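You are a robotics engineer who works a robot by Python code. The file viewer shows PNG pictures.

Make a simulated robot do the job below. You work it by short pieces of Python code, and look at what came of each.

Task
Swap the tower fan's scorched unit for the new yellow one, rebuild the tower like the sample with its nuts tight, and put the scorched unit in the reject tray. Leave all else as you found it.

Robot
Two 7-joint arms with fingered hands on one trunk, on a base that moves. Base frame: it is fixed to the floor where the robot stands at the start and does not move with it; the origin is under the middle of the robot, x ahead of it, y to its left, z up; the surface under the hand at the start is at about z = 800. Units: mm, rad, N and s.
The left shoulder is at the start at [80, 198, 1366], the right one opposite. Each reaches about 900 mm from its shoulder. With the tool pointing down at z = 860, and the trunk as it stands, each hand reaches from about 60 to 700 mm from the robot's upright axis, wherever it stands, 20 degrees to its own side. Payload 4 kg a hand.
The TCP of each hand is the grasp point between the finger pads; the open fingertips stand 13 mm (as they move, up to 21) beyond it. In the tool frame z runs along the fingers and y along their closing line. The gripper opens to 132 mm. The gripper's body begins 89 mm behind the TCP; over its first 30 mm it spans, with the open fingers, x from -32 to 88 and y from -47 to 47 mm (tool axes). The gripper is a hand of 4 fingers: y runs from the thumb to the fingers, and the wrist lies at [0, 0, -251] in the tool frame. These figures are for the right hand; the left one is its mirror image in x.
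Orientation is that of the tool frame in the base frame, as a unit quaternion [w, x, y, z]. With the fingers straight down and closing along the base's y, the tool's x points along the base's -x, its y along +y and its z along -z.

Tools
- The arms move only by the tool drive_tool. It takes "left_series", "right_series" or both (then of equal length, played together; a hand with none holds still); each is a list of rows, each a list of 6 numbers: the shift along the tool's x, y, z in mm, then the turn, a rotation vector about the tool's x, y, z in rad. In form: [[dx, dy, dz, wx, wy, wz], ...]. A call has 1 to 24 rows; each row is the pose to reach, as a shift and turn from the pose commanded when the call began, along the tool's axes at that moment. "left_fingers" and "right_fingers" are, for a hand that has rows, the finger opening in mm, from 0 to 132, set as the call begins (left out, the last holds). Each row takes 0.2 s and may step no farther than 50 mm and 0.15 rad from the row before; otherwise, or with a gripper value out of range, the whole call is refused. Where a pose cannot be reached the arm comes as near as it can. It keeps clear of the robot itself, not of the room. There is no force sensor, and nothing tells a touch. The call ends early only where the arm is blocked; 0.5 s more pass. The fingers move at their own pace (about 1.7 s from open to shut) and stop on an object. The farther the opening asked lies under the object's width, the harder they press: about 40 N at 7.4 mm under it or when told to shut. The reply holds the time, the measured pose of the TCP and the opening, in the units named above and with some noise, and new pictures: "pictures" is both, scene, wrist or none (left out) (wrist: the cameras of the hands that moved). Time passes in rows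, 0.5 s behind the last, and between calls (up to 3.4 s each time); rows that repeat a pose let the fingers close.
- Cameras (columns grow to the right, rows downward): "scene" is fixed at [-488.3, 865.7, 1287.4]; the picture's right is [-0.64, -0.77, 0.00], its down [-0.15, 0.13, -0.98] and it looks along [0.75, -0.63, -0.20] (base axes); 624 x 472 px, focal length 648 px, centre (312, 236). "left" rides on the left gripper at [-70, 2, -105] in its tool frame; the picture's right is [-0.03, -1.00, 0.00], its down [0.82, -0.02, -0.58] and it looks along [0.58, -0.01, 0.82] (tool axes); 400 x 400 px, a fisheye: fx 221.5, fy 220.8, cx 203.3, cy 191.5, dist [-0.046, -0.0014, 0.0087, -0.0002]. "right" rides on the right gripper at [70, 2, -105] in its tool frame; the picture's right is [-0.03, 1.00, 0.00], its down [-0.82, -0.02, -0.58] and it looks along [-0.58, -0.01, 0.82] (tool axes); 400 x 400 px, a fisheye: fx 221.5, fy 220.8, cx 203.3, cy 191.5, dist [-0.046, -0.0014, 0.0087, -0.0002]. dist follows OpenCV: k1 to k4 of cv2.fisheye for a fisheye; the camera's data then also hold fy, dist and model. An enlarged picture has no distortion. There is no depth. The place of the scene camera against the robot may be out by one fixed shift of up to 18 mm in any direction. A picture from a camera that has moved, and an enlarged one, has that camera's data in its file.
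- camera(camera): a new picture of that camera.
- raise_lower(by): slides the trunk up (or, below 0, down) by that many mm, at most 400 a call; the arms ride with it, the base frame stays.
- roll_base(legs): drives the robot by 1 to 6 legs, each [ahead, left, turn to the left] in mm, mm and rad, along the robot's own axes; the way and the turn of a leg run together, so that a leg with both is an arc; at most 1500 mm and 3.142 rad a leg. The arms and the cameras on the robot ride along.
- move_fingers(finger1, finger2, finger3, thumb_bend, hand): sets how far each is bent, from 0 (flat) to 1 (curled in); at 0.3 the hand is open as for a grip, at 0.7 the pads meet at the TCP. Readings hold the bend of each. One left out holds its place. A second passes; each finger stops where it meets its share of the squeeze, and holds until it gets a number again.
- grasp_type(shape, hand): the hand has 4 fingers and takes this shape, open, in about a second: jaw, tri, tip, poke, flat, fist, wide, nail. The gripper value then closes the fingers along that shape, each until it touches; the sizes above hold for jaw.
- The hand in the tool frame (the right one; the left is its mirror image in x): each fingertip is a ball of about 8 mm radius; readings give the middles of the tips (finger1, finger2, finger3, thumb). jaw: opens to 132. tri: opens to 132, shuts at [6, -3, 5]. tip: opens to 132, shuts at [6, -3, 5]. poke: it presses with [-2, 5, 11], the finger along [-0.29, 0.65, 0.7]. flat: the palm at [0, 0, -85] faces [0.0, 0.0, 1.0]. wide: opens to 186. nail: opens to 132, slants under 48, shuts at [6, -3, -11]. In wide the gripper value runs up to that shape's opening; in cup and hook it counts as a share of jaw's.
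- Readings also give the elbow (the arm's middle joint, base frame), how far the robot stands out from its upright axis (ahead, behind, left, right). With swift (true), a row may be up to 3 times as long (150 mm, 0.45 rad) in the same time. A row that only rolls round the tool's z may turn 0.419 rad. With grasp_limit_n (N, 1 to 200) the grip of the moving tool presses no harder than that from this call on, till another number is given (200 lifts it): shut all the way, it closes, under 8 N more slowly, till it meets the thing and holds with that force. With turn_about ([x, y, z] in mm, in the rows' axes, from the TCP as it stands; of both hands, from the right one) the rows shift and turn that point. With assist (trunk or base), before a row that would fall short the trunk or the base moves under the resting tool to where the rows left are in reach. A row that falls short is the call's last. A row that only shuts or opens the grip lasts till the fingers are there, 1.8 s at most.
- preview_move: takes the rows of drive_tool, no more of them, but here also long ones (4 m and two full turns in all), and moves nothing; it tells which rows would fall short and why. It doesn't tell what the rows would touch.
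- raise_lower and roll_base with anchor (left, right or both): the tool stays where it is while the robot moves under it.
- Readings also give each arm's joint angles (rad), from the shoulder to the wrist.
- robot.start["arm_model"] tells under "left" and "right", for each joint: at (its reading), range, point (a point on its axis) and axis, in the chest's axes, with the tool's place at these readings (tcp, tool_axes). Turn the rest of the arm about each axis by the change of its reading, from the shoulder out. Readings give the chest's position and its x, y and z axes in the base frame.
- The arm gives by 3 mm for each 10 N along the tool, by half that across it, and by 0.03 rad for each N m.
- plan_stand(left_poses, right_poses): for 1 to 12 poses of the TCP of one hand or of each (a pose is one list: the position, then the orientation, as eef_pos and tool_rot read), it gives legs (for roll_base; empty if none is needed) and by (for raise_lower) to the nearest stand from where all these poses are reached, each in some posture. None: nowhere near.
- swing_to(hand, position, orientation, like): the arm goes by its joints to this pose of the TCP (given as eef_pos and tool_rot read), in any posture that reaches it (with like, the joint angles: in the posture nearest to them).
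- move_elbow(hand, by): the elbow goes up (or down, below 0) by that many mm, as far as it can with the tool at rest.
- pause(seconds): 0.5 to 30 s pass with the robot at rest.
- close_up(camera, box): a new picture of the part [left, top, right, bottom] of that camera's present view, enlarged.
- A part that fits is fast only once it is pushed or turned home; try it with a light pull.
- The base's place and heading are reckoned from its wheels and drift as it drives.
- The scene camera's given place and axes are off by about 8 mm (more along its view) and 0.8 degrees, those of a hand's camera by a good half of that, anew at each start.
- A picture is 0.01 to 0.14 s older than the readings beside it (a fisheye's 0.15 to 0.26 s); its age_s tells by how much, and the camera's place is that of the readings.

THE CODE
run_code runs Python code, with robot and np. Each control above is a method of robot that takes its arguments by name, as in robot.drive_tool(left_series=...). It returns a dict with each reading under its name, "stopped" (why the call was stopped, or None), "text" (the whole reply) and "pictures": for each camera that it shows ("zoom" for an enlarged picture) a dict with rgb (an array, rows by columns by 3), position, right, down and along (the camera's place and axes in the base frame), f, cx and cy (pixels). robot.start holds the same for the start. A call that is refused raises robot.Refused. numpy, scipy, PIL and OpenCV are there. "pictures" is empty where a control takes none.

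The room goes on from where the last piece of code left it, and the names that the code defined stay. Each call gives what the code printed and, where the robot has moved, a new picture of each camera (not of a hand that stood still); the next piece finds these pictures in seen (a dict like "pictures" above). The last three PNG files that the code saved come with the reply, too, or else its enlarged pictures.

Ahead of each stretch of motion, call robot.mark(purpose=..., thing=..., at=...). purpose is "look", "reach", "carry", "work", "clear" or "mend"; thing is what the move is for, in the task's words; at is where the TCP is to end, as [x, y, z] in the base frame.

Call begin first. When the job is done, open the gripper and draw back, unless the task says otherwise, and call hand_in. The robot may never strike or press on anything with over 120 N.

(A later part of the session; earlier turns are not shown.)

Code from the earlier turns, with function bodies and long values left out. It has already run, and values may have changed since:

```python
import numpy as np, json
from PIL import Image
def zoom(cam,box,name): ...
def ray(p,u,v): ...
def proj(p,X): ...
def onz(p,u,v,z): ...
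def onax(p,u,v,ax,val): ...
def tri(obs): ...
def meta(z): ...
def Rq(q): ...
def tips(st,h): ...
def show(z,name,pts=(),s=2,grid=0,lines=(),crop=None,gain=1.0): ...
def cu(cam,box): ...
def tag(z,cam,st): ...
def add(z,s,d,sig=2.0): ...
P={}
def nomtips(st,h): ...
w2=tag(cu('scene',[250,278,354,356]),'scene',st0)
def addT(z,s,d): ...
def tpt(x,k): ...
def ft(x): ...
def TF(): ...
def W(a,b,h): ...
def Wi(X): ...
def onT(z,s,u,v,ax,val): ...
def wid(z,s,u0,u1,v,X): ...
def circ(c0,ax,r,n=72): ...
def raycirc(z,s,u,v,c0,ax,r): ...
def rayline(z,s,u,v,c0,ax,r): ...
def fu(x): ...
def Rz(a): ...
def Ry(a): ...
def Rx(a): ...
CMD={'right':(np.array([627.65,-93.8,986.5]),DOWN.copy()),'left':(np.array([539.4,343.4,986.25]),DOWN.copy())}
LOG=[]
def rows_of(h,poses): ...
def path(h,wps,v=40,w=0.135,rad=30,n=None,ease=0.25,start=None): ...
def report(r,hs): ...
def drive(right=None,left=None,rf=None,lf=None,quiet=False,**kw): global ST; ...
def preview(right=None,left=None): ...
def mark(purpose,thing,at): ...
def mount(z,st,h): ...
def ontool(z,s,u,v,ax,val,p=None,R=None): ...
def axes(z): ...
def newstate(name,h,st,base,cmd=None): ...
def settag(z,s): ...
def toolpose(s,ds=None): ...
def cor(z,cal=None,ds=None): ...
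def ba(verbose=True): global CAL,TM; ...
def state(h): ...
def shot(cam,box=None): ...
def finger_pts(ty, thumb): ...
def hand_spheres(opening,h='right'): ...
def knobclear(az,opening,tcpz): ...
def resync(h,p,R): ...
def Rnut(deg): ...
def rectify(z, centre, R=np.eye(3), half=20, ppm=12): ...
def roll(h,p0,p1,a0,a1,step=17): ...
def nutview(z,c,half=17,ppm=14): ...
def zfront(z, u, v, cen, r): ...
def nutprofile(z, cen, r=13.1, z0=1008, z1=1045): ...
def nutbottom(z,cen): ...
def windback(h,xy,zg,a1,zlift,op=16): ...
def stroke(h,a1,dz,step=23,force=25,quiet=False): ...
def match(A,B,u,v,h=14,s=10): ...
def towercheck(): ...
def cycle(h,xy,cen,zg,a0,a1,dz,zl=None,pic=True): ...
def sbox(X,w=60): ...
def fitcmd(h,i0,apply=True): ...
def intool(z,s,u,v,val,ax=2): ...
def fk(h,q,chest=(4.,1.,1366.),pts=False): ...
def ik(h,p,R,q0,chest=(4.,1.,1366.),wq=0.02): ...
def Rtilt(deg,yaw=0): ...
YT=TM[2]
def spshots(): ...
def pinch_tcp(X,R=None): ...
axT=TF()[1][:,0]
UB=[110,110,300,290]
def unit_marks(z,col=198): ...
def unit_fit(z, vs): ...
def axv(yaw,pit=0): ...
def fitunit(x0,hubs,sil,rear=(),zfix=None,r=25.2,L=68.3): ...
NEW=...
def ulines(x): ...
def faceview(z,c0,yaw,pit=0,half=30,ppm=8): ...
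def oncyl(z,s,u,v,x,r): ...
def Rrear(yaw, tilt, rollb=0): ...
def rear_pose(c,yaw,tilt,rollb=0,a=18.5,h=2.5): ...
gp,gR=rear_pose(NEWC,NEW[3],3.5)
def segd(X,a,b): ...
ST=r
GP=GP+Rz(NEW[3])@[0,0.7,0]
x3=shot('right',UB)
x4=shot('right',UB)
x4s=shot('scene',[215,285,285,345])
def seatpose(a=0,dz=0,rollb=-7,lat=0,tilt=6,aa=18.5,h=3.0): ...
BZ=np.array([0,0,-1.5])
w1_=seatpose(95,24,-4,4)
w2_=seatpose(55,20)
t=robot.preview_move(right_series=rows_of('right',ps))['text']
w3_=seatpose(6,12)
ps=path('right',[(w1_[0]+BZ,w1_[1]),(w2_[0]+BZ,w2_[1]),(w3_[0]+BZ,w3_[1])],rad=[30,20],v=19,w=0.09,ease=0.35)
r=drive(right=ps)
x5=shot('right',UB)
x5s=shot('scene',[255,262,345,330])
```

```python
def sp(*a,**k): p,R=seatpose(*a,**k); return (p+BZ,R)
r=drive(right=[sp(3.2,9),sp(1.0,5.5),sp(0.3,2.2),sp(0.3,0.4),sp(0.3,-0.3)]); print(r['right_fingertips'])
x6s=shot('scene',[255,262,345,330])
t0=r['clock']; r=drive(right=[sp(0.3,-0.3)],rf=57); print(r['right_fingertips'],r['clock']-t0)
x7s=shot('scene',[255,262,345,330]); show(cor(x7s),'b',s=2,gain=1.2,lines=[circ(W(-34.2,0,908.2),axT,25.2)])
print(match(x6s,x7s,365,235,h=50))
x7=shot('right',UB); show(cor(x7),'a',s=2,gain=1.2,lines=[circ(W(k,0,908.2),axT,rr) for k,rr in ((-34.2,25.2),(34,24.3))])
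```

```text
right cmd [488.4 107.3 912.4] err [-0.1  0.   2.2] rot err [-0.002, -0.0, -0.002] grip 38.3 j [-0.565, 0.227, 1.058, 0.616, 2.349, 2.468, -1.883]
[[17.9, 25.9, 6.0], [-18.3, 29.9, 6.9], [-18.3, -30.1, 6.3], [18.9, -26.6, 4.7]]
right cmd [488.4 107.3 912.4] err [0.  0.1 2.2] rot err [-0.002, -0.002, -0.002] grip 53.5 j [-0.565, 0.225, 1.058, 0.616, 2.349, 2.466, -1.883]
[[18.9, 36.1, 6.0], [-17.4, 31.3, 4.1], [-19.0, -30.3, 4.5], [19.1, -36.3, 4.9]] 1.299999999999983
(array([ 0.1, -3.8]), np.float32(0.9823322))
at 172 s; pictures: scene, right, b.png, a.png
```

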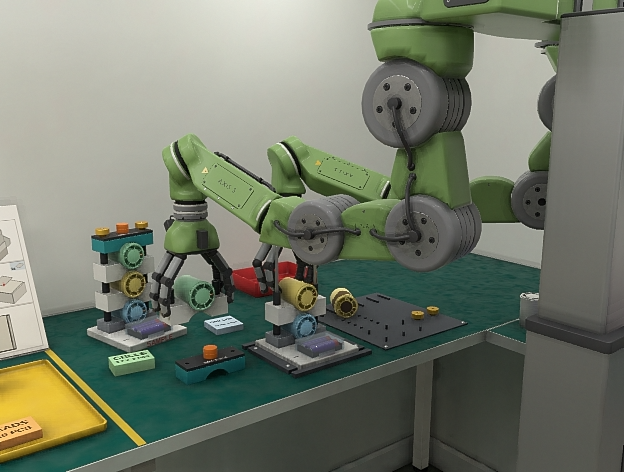

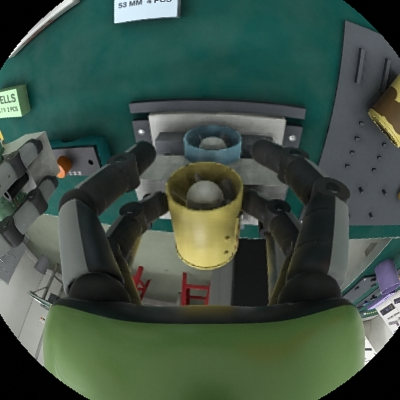

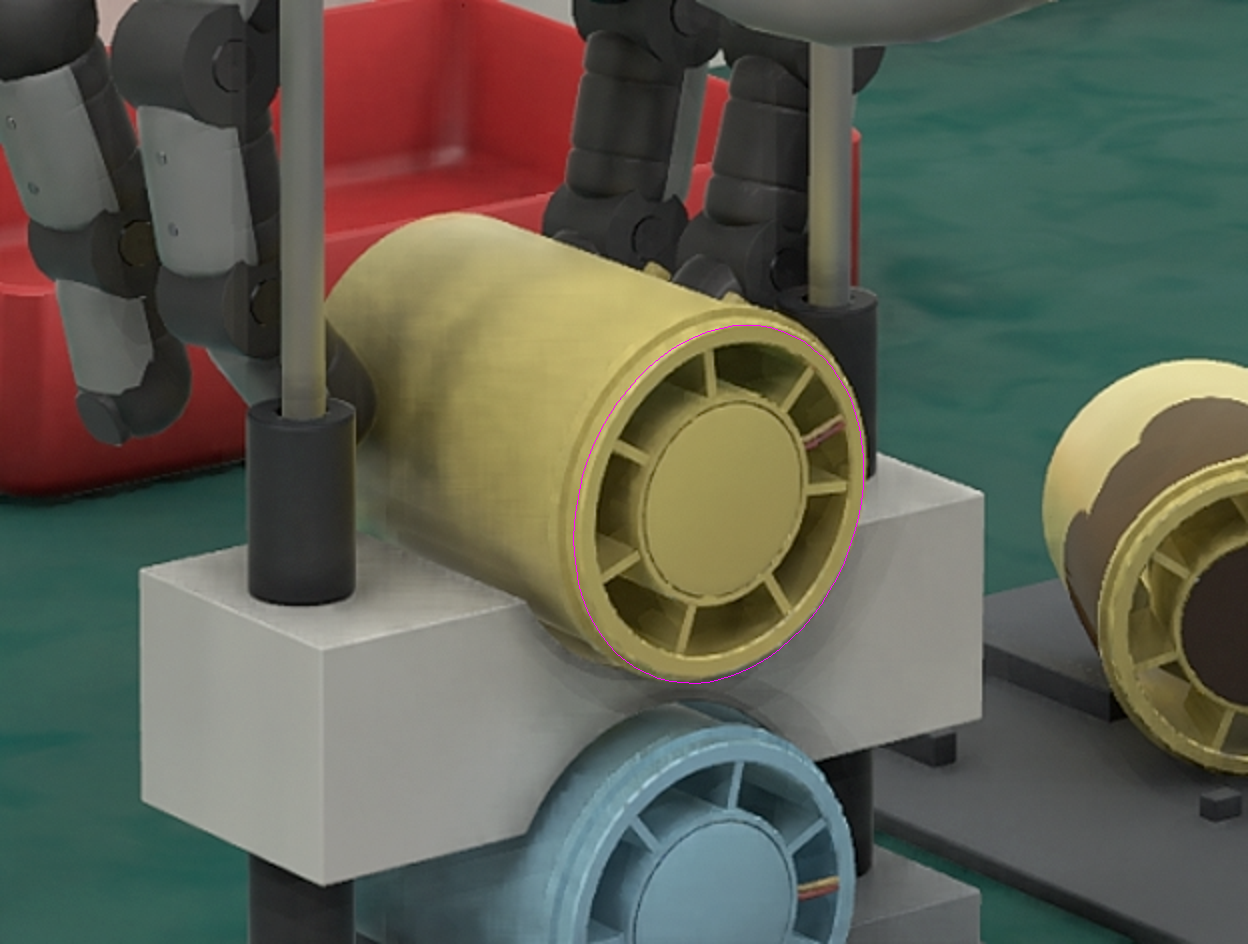

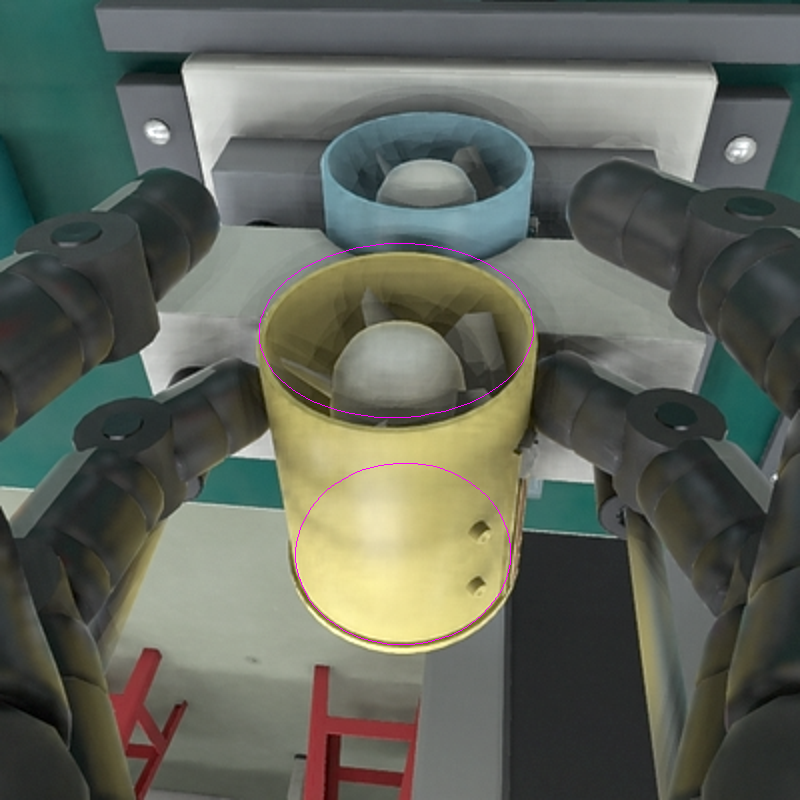

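```python
print(ST['right_bend'])
r=robot.pause(seconds=1.0); ST=r; print(r['clock'],r['right_fingertips'],r['right_bend'],r['right_grip_width'],r['right_eef_pos'])
x7=shot('right',UB); show(cor(x7),'a',s=2,gain=1.2)
x8s=shot('scene',[255,262,345,330]); print(match(x6s,x8s,365,235,h=50))
```

```text
[0.53, 0.57, 0.57, 0.53]
172.6 [[18.9, 36.1, 6.0], [-17.4, 31.3, 4.1], [-17.7, -30.2, 4.9], [19.1, -36.3, 4.9]] [0.53, 0.56, 0.56, 0.53] 53.5 [488.4, 107.4, 914.7]
(array([-0.6,  2.1]), np.float32(0.964757))
at 173 s; pictures: scene, a.png
```

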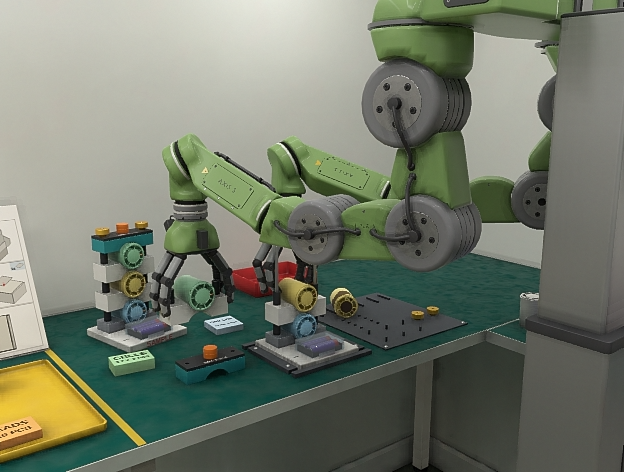

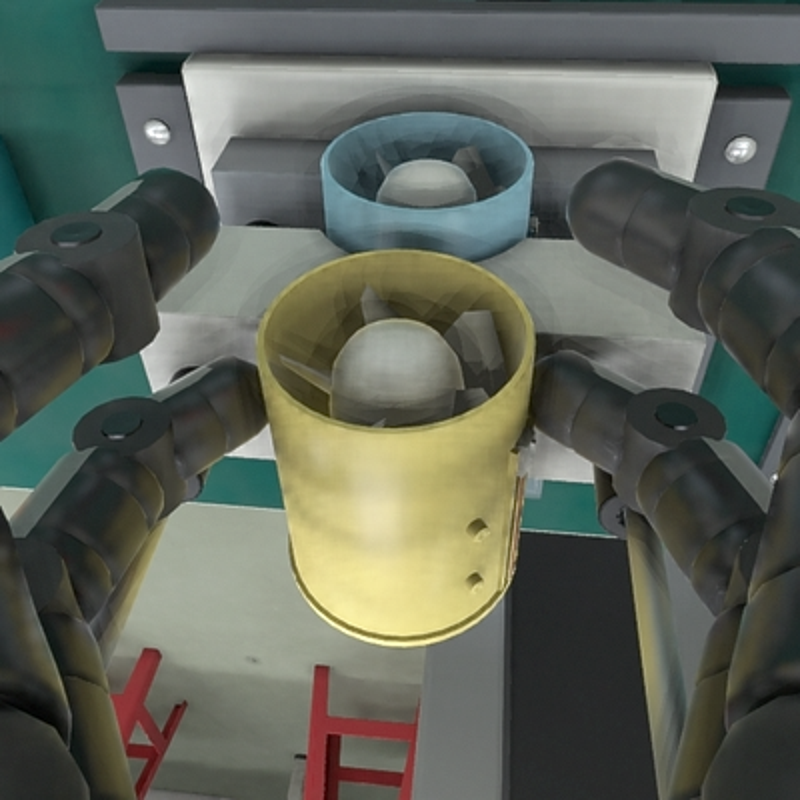

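```python
mark('clear','new yellow unit',CMD['right'][0])
r=robot.move_fingers(finger1=0.52,finger2=0.52,finger3=0.52,thumb_bend=0.515,hand='right'); ST=r
print(r['clock'],r['right_fingertips'],r['right_bend'],r['right_grip_width'],r['right_eef_pos'],r['right_shape'])
x7=shot('right',UB); show(cor(x7),'a',s=2,gain=1.2)
x8s=shot('scene',[255,262,345,330]); print(match(x6s,x8s,365,235,h=50)); show(cor(x8s),'b',s=2,gain=1.2,lines=[circ(W(-34.2,0,908.2),axT,25.2)])
```

```text
173.6 [[17.8, 38.5, 5.5], [-18.2, 38.4, 4.7], [-18.4, -37.7, 4.9], [19.3, -38.7, 5.2]] [0.52, 0.52, 0.52, 0.51] 61.9 [488.4, 107.4, 914.8] fingers
(array([-1.9, -0. ]), np.float32(0.99001753))
at 174 s; pictures: scene, right, a.png, b.png
```

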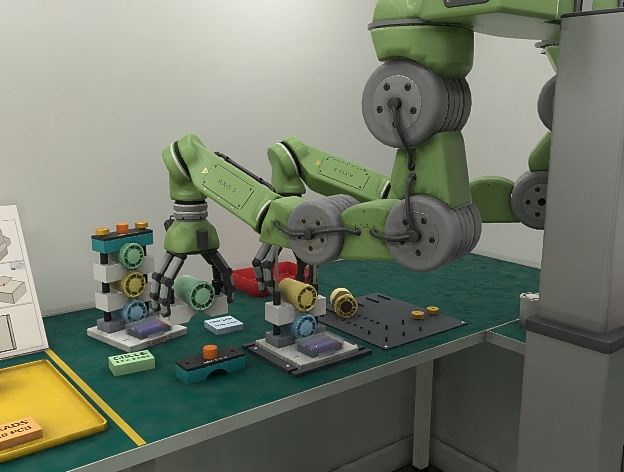

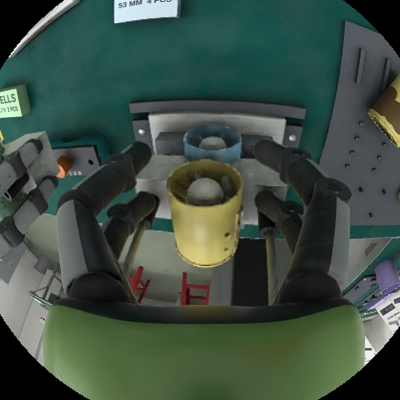

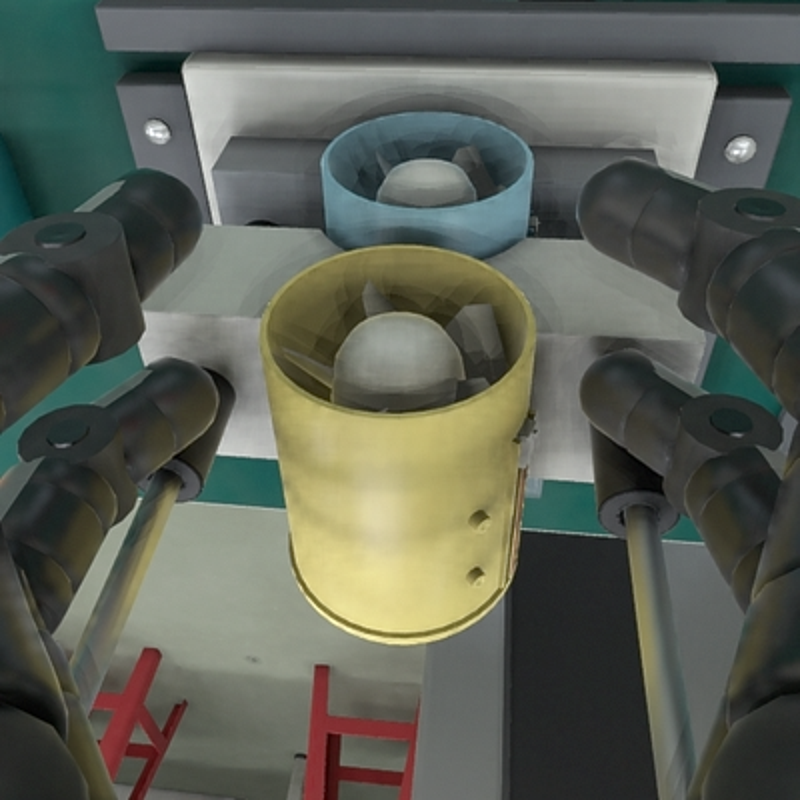

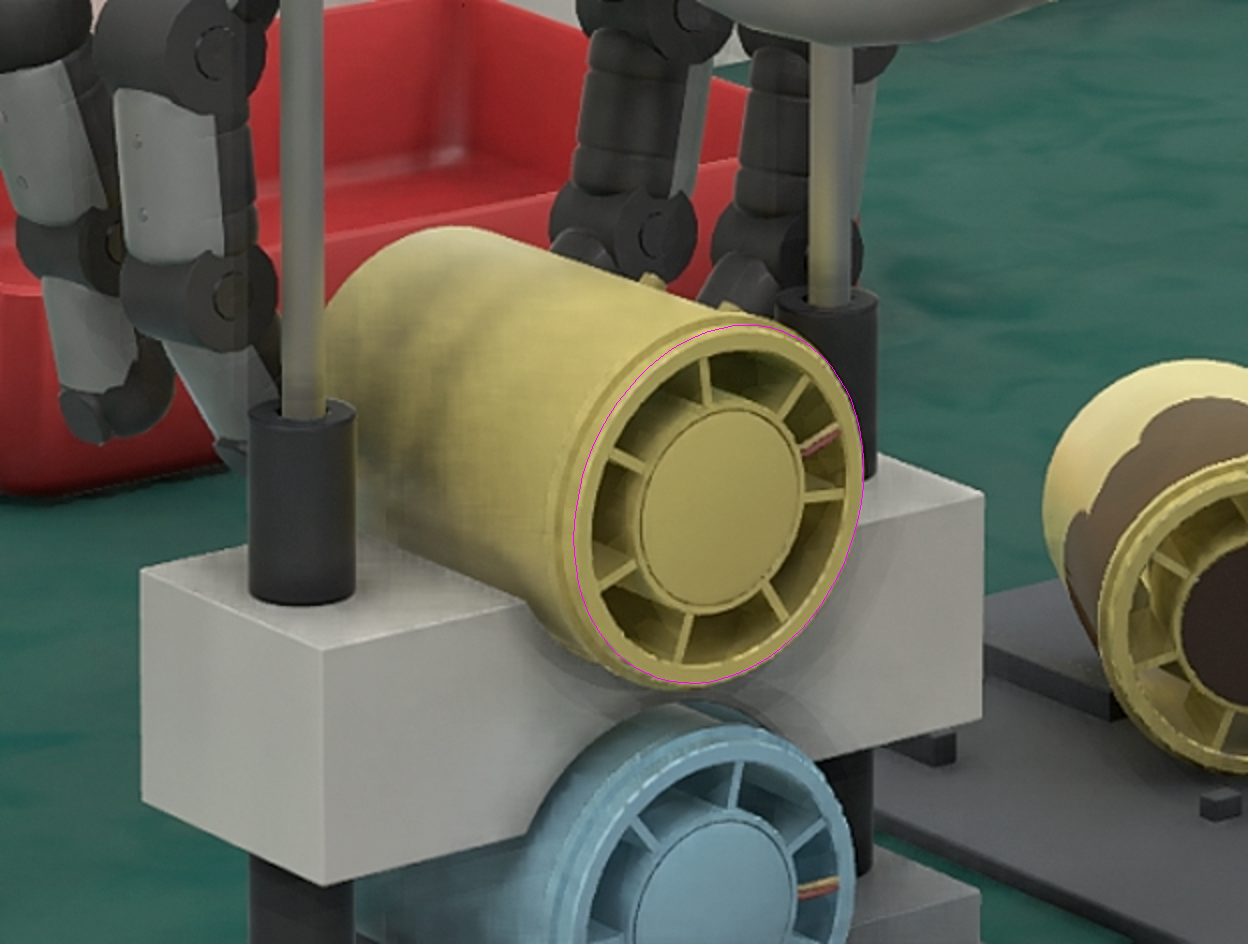

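```python
import inspect
s0=shot('scene'); show(s0,'a',s=1.6)
c0=W(-34.2,0,908.2)
print(sbox(c0,50))
z=shot('scene',sbox(W(0,0,908),70)); show(z,'b',s=2)
zr=shot('right'); show(zr,'c',s=2.2)
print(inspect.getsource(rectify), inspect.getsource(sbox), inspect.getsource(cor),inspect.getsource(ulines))
```

```text
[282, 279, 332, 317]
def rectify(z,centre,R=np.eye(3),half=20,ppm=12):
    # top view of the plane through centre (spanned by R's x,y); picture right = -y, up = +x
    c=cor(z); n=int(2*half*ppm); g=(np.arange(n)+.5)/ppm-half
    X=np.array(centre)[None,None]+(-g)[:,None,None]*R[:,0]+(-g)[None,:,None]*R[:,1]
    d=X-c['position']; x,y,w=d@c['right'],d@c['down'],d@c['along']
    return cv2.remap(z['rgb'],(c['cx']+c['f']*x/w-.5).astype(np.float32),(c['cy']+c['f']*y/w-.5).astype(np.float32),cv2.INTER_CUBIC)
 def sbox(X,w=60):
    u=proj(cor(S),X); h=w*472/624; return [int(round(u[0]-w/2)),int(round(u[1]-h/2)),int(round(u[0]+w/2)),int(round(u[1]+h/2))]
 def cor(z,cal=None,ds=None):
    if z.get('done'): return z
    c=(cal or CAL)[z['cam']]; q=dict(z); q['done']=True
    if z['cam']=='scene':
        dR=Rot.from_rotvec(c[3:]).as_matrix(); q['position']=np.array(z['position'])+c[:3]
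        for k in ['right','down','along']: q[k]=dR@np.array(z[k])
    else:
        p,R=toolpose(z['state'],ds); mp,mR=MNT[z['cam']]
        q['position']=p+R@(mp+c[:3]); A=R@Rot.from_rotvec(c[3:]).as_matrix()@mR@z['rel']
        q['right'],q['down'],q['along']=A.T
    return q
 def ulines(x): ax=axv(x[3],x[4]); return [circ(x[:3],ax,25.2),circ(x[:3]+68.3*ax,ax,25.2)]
at 174 s; pictures: a.png, b.png, c.png
```

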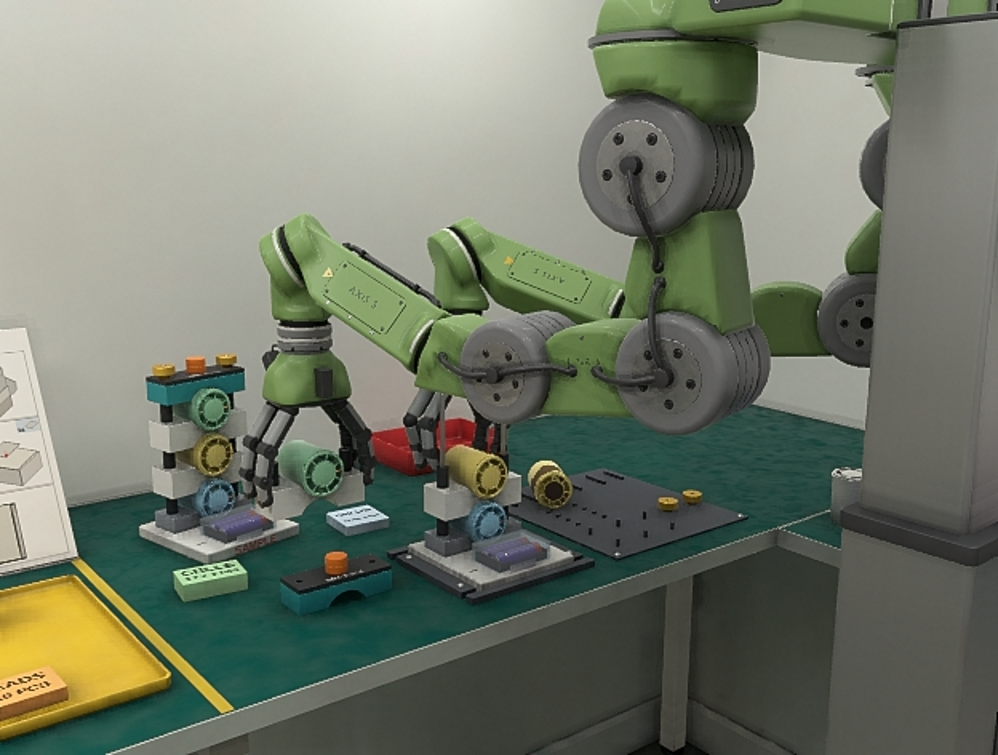

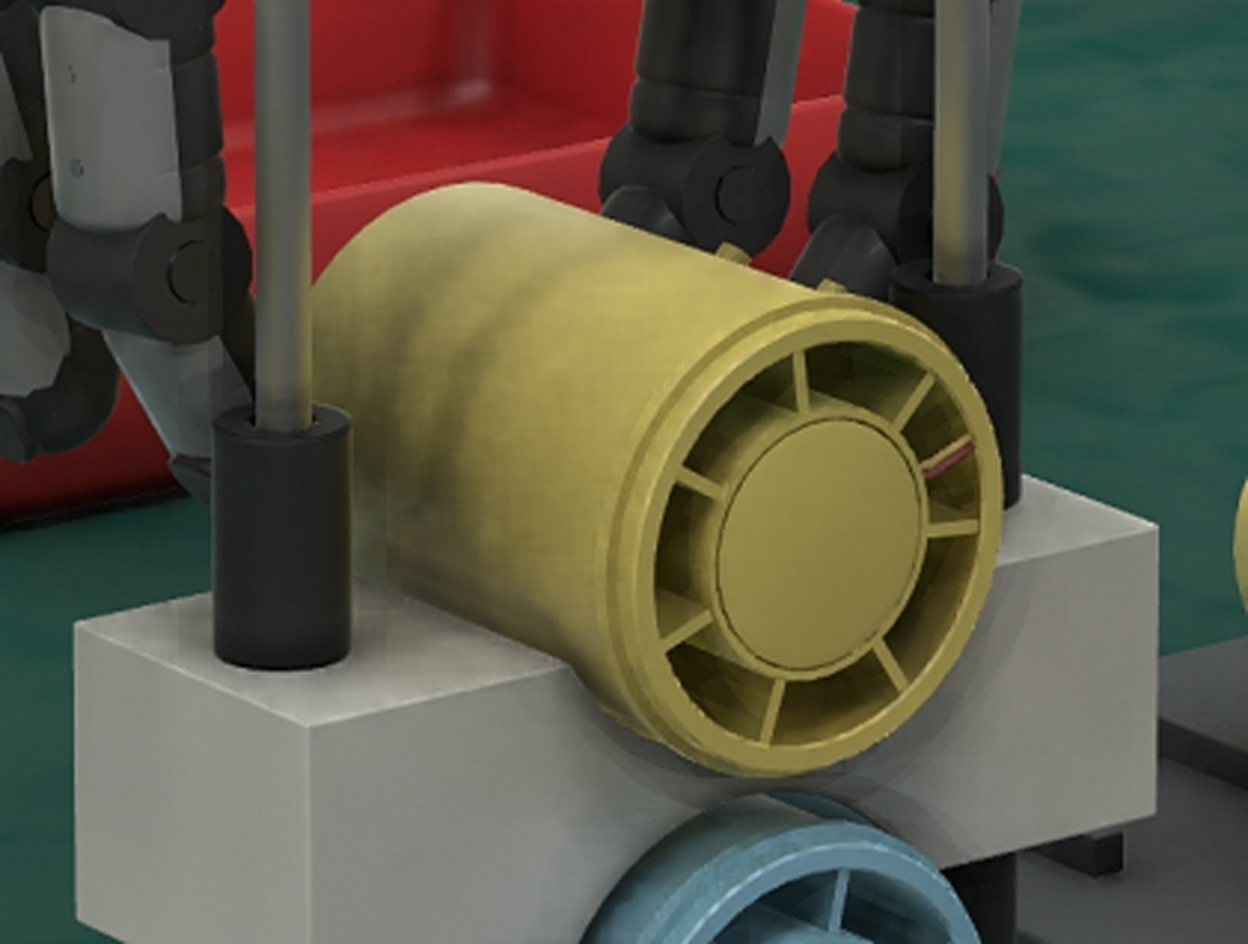

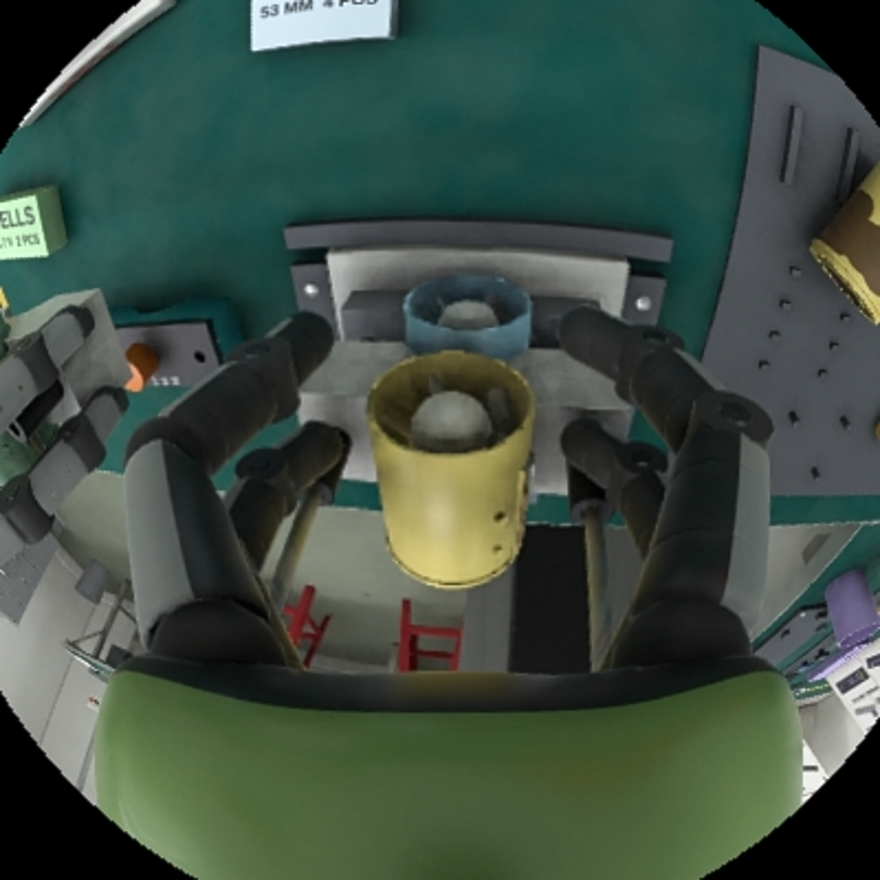

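```python
def fv(c,box=None,yaw=None):
    z=shot('scene',box or sbox(c,50)); return faceview(z,c,YT if yaw is None else yaw,0,30,8)
print(YT)
im1=fv(W(-34.2,0,908.2)); im2=fv(W(-34.2,0,908.2-59.3))
im3=faceview(w2,W(-34.2,0,908.2),YT,0,30,8)
Image.fromarray(np.hstack([im1,im2,im3])).save('a.png')
print(BZ)
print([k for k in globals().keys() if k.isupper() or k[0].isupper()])
```

```text
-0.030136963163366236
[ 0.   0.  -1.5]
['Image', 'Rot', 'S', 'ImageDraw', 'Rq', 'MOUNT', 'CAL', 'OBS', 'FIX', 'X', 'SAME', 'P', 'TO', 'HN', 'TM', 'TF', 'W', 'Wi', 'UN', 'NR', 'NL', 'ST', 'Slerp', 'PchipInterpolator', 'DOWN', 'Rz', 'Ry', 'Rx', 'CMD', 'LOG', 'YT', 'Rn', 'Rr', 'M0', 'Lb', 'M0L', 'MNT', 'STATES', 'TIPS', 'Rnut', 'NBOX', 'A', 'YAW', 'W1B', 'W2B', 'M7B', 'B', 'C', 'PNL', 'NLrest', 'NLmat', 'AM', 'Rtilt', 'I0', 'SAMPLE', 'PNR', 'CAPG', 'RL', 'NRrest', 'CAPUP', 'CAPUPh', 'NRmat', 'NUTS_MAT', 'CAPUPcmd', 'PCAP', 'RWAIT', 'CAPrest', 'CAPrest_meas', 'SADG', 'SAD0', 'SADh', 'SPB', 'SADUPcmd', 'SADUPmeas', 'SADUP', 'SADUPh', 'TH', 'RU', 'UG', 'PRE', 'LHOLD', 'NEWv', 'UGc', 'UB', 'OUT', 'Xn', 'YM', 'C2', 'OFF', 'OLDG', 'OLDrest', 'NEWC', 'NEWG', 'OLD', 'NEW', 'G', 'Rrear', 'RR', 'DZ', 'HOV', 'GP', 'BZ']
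at 174 s; pictures: a.png
```

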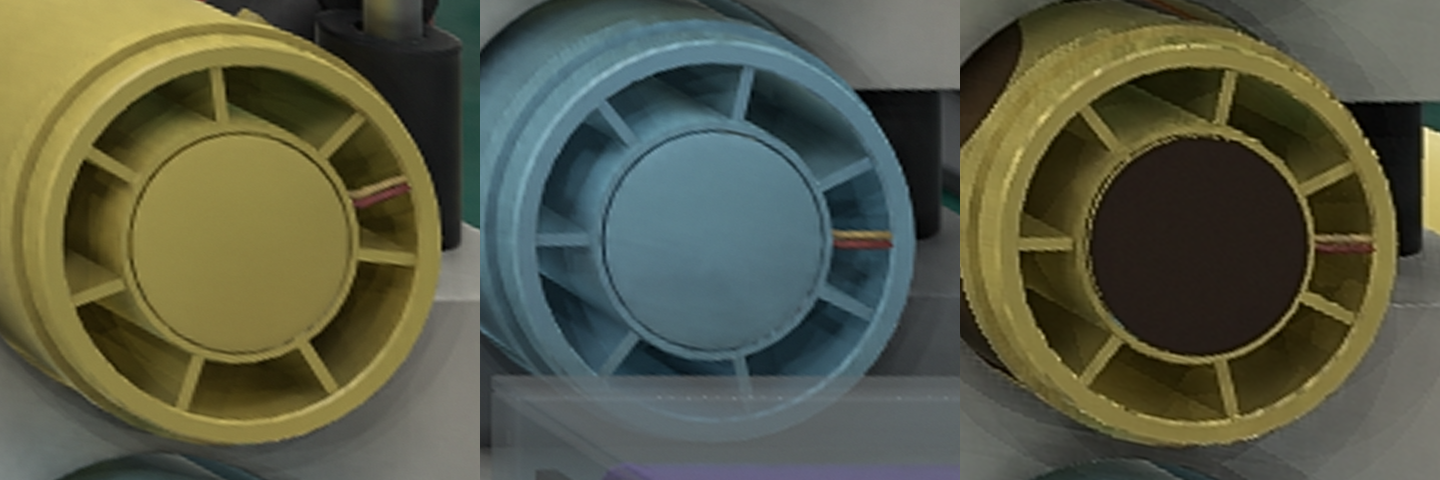

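```python
g0=sp(0.5,-0.3,rollb=9.7,aa=20,h=4.3)
ps=[sp(0.3+0.2*t,-0.3,rollb=-7+16.7*t,aa=18.5+1.5*t,h=3+1.3*t) for t in (0.2,0.55,0.87,1.0)]
preview(right=ps)
mark('mend','new yellow unit',g0[0])
r=drive(right=ps)
print(r['right_fingertips'],r['right_shape'])
for t in tips(r,'right'): print(np.round(Wi(t),1))
z=shot('scene',sbox(W(0,0,908),70)); show(z,'b',s=1.5)
zr=shot('right',[100,100,300,300]); show(zr,'c',s=2)
```

```text
every row is in reach
right fingertips at the last pose, as now bent (base frame): [[506.0, 70.0, 914.0], [470.0, 72.0, 919.0], [472.0, 147.0, 906.0], [509.0, 146.0, 902.0]]
right cmd [490.2 109.2 913.7] err [0.  1.1 0.9] rot err [-0.003, 0.003, -0.003] grip 61.9 j [-0.674, 0.494, 0.953, 0.309, 2.066, 2.536, -1.885]
[[17.8, 38.5, 5.5], [-17.5, 38.3, 4.7], [-18.4, -37.7, 4.9], [19.3, -38.7, 5.2]] fingers
[ 55.9 -36.9 913.9]
[ 20.9 -35.8 918.4]
[ 20.2  39.  905.3]
[ 57.7  39.2 900.8]
at 175 s; pictures: scene, right, b.png, c.png
```

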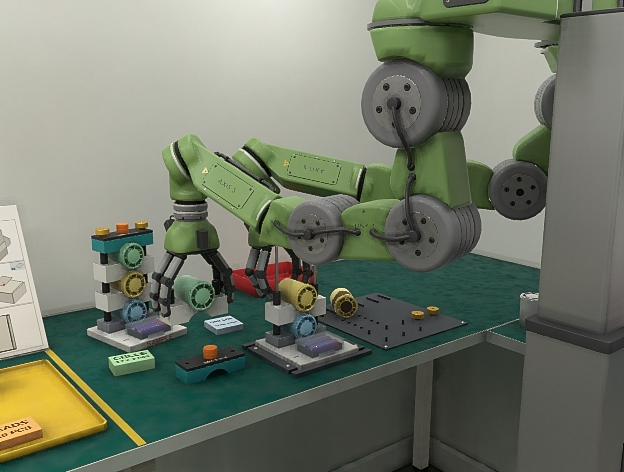

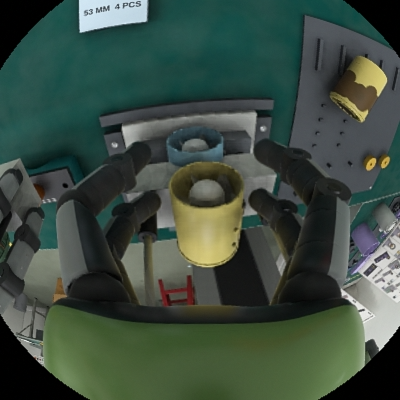

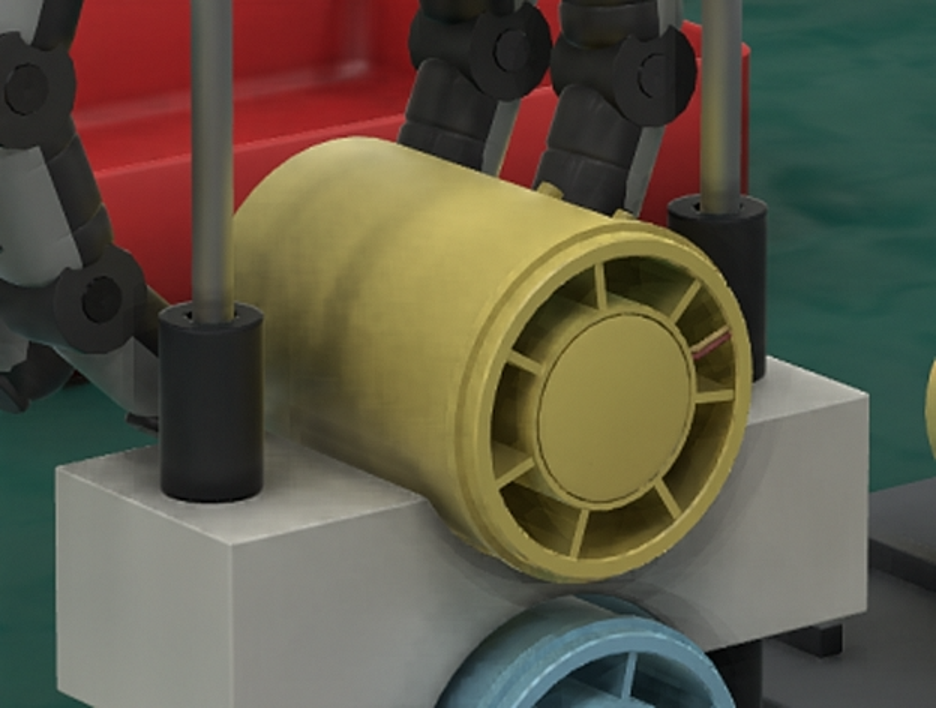

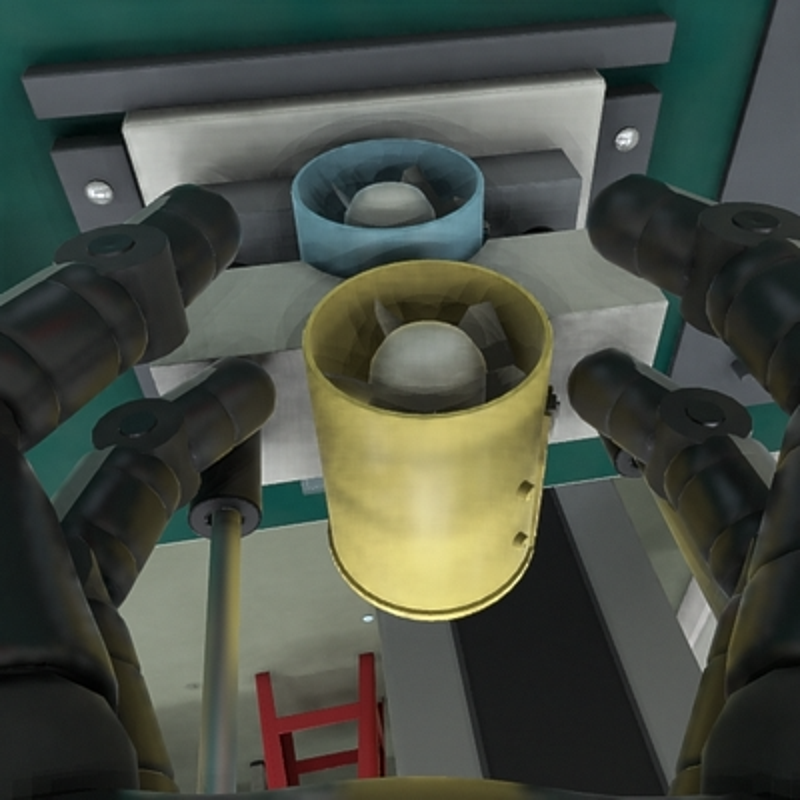

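```python
zr=shot('right',[205,170,275,240])
def cyl(a,ang,r): return W(a,-r*np.cos(np.radians(ang)),908.2+r*np.sin(np.radians(ang)))
pts=[cyl(a,19,27) for a in (30,20,10,0,-10,-20)]
show(zr,'c',s=2,pts=pts,lines=[circ(W(34.6,0,908.2),axv(YT,0),25.2)],gain=1.3)
show(zr,'b',s=2,gain=1.3)
```

```text
at 175 s; pictures: c.png, b.png
```

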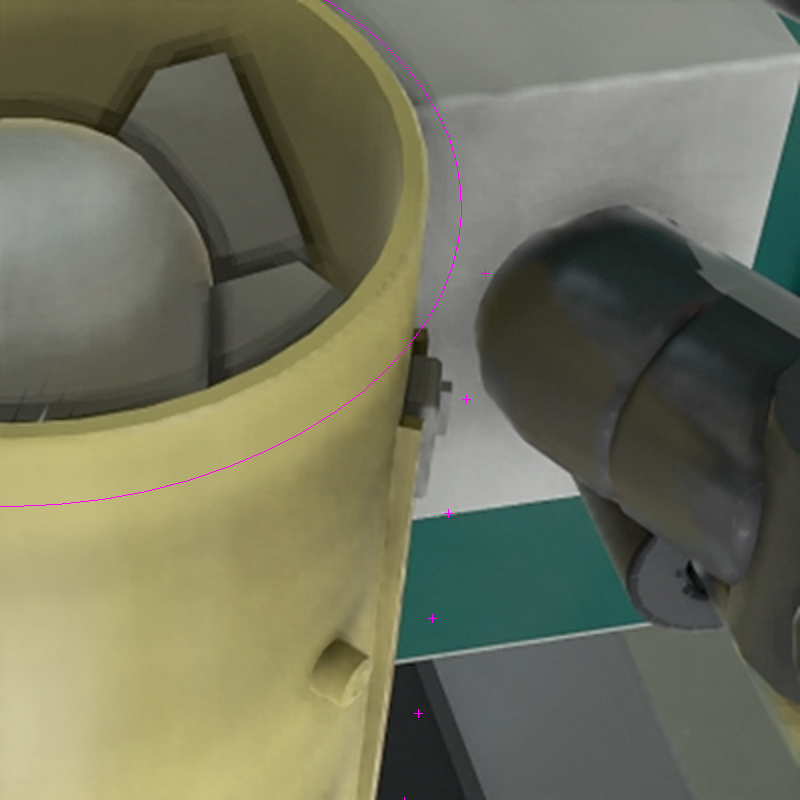

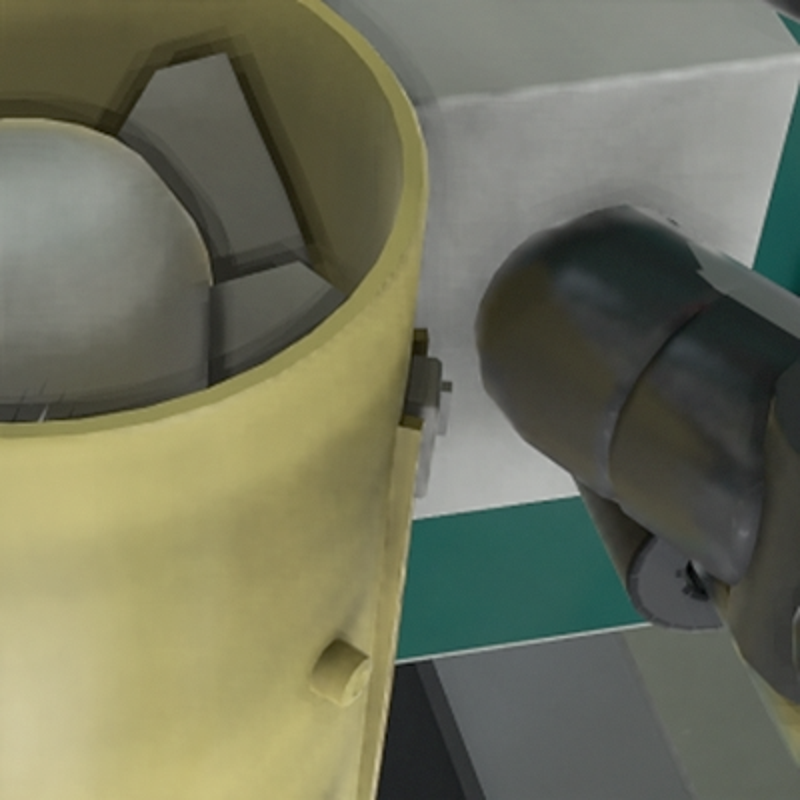

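```python
def gp(rb,dz=0,lat=-1.2): return sp(0.5,-0.5+dz,rollb=rb,lat=lat,aa=27.5,h=2.5)
mark('mend','new yellow unit',gp(9.7)[0])
r=drive(right=[gp(9.7)],quiet=True)
r=drive(right=[gp(9.7)]*3,rf=37)
print(r['right_fingertips'],r['right_shape'])
for t in tips(r,'right'): print(np.round(Wi(t),1))
zr=shot('right',[100,100,300,300]); show(zr,'c',s=1.2)
Image.fromarray(np.hstack([fv(W(-34.2,0,908.2)),im1])).save('a.png')
```

```text
right cmd [497.6 107.5 911.7] err [-0.5  1.   2.5] rot err [-0.001, 0.003, -0.003] grip 37.6 j [-0.663, 0.525, 0.915, 0.309, 2.079, 2.517, -1.881]
[[18.1, 25.4, 5.4], [-18.4, 31.5, 6.0], [-18.0, -31.3, 5.9], [18.7, -25.8, 6.0]] tri
[ 63.2 -25.6 911.3]
[ 26.9 -30.9 915.6]
[ 27.4  31.  905. ]
[ 63.9  24.8 902. ]
at 177 s; pictures: scene, right, c.png, a.png
```

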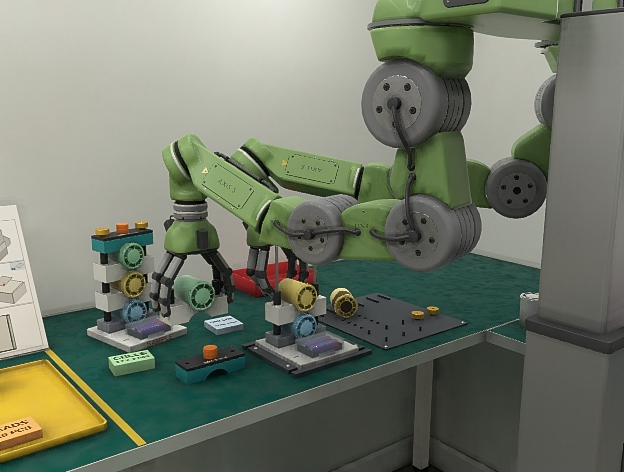

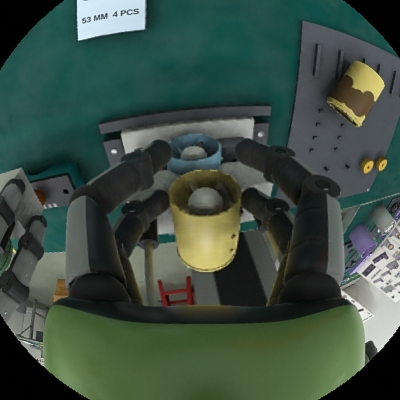

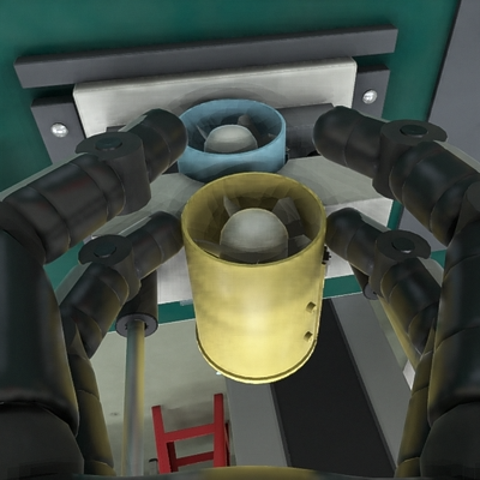

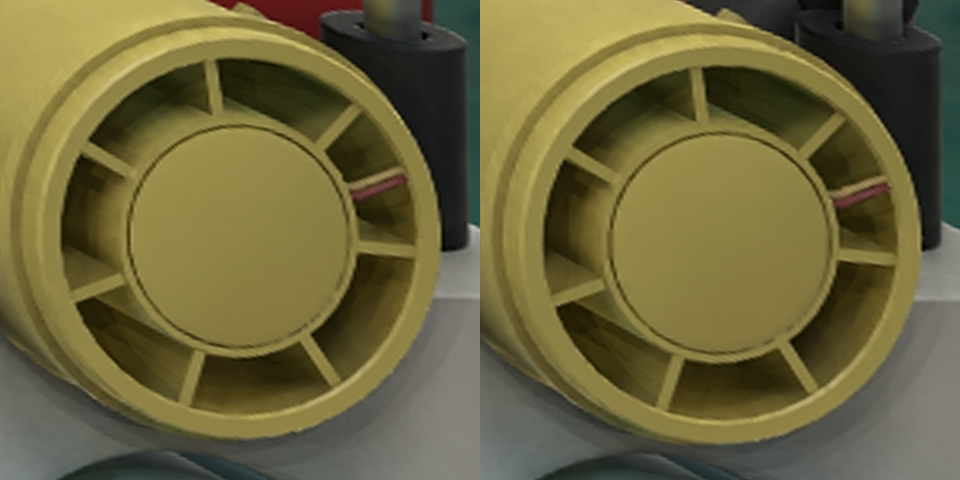

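```python
print([(i,l[1].get('right_shape')) for i,l in enumerate(LOG) if i==0 or l[1].get('right_shape')!=LOG[i-1][1].get('right_shape')])
ps=[gp(9.7-20.5*t,dz=0.6*min(1,3*t)-0.6*max(0,3*t-2),lat=-1.2+0.9*t) for t in (0.12,0.35,0.62,0.87,1.0)]
preview(right=ps)
mark('mend','new yellow unit',ps[-1][0])
r=drive(right=ps)
print(r['right_fingertips'],r['right_shape'])
for t in tips(r,'right'): print(np.round(Wi(t),1))
zr=shot('right',[100,100,300,300]); show(zr,'c',s=1.2)
Image.fromarray(np.hstack([fv(W(-34.2,0,908.2)),im3])).save('a.png')
```

```text
[(0, 'tri'), (58, 'fingers'), (60, 'tri')]
every row is in reach
right fingertips at the last pose, as now bent (base frame): [[514.0, 82.0, 902.0], [478.0, 78.0, 904.0], [480.0, 139.0, 915.0], [516.0, 133.0, 911.0]]
right cmd [497.6 106.4 911.7] err [-0.6 -0.1  1.6] rot err [-0.004, 0.003, -0.005] grip 37.7 j [-0.527, 0.227, 1.023, 0.663, 2.435, 2.429, -1.878]
[[18.1, 25.4, 5.4], [-18.2, 30.0, 5.6], [-18.0, -31.3, 5.9], [18.7, -25.8, 6.0]] tri
[ 63.1 -25.2 901.4]
[ 27.  -30.2 904.2]
[ 27.5  30.1 915.2]
[ 64.   25.3 910.2]
at 179 s; pictures: scene, right, c.png, a.png
```

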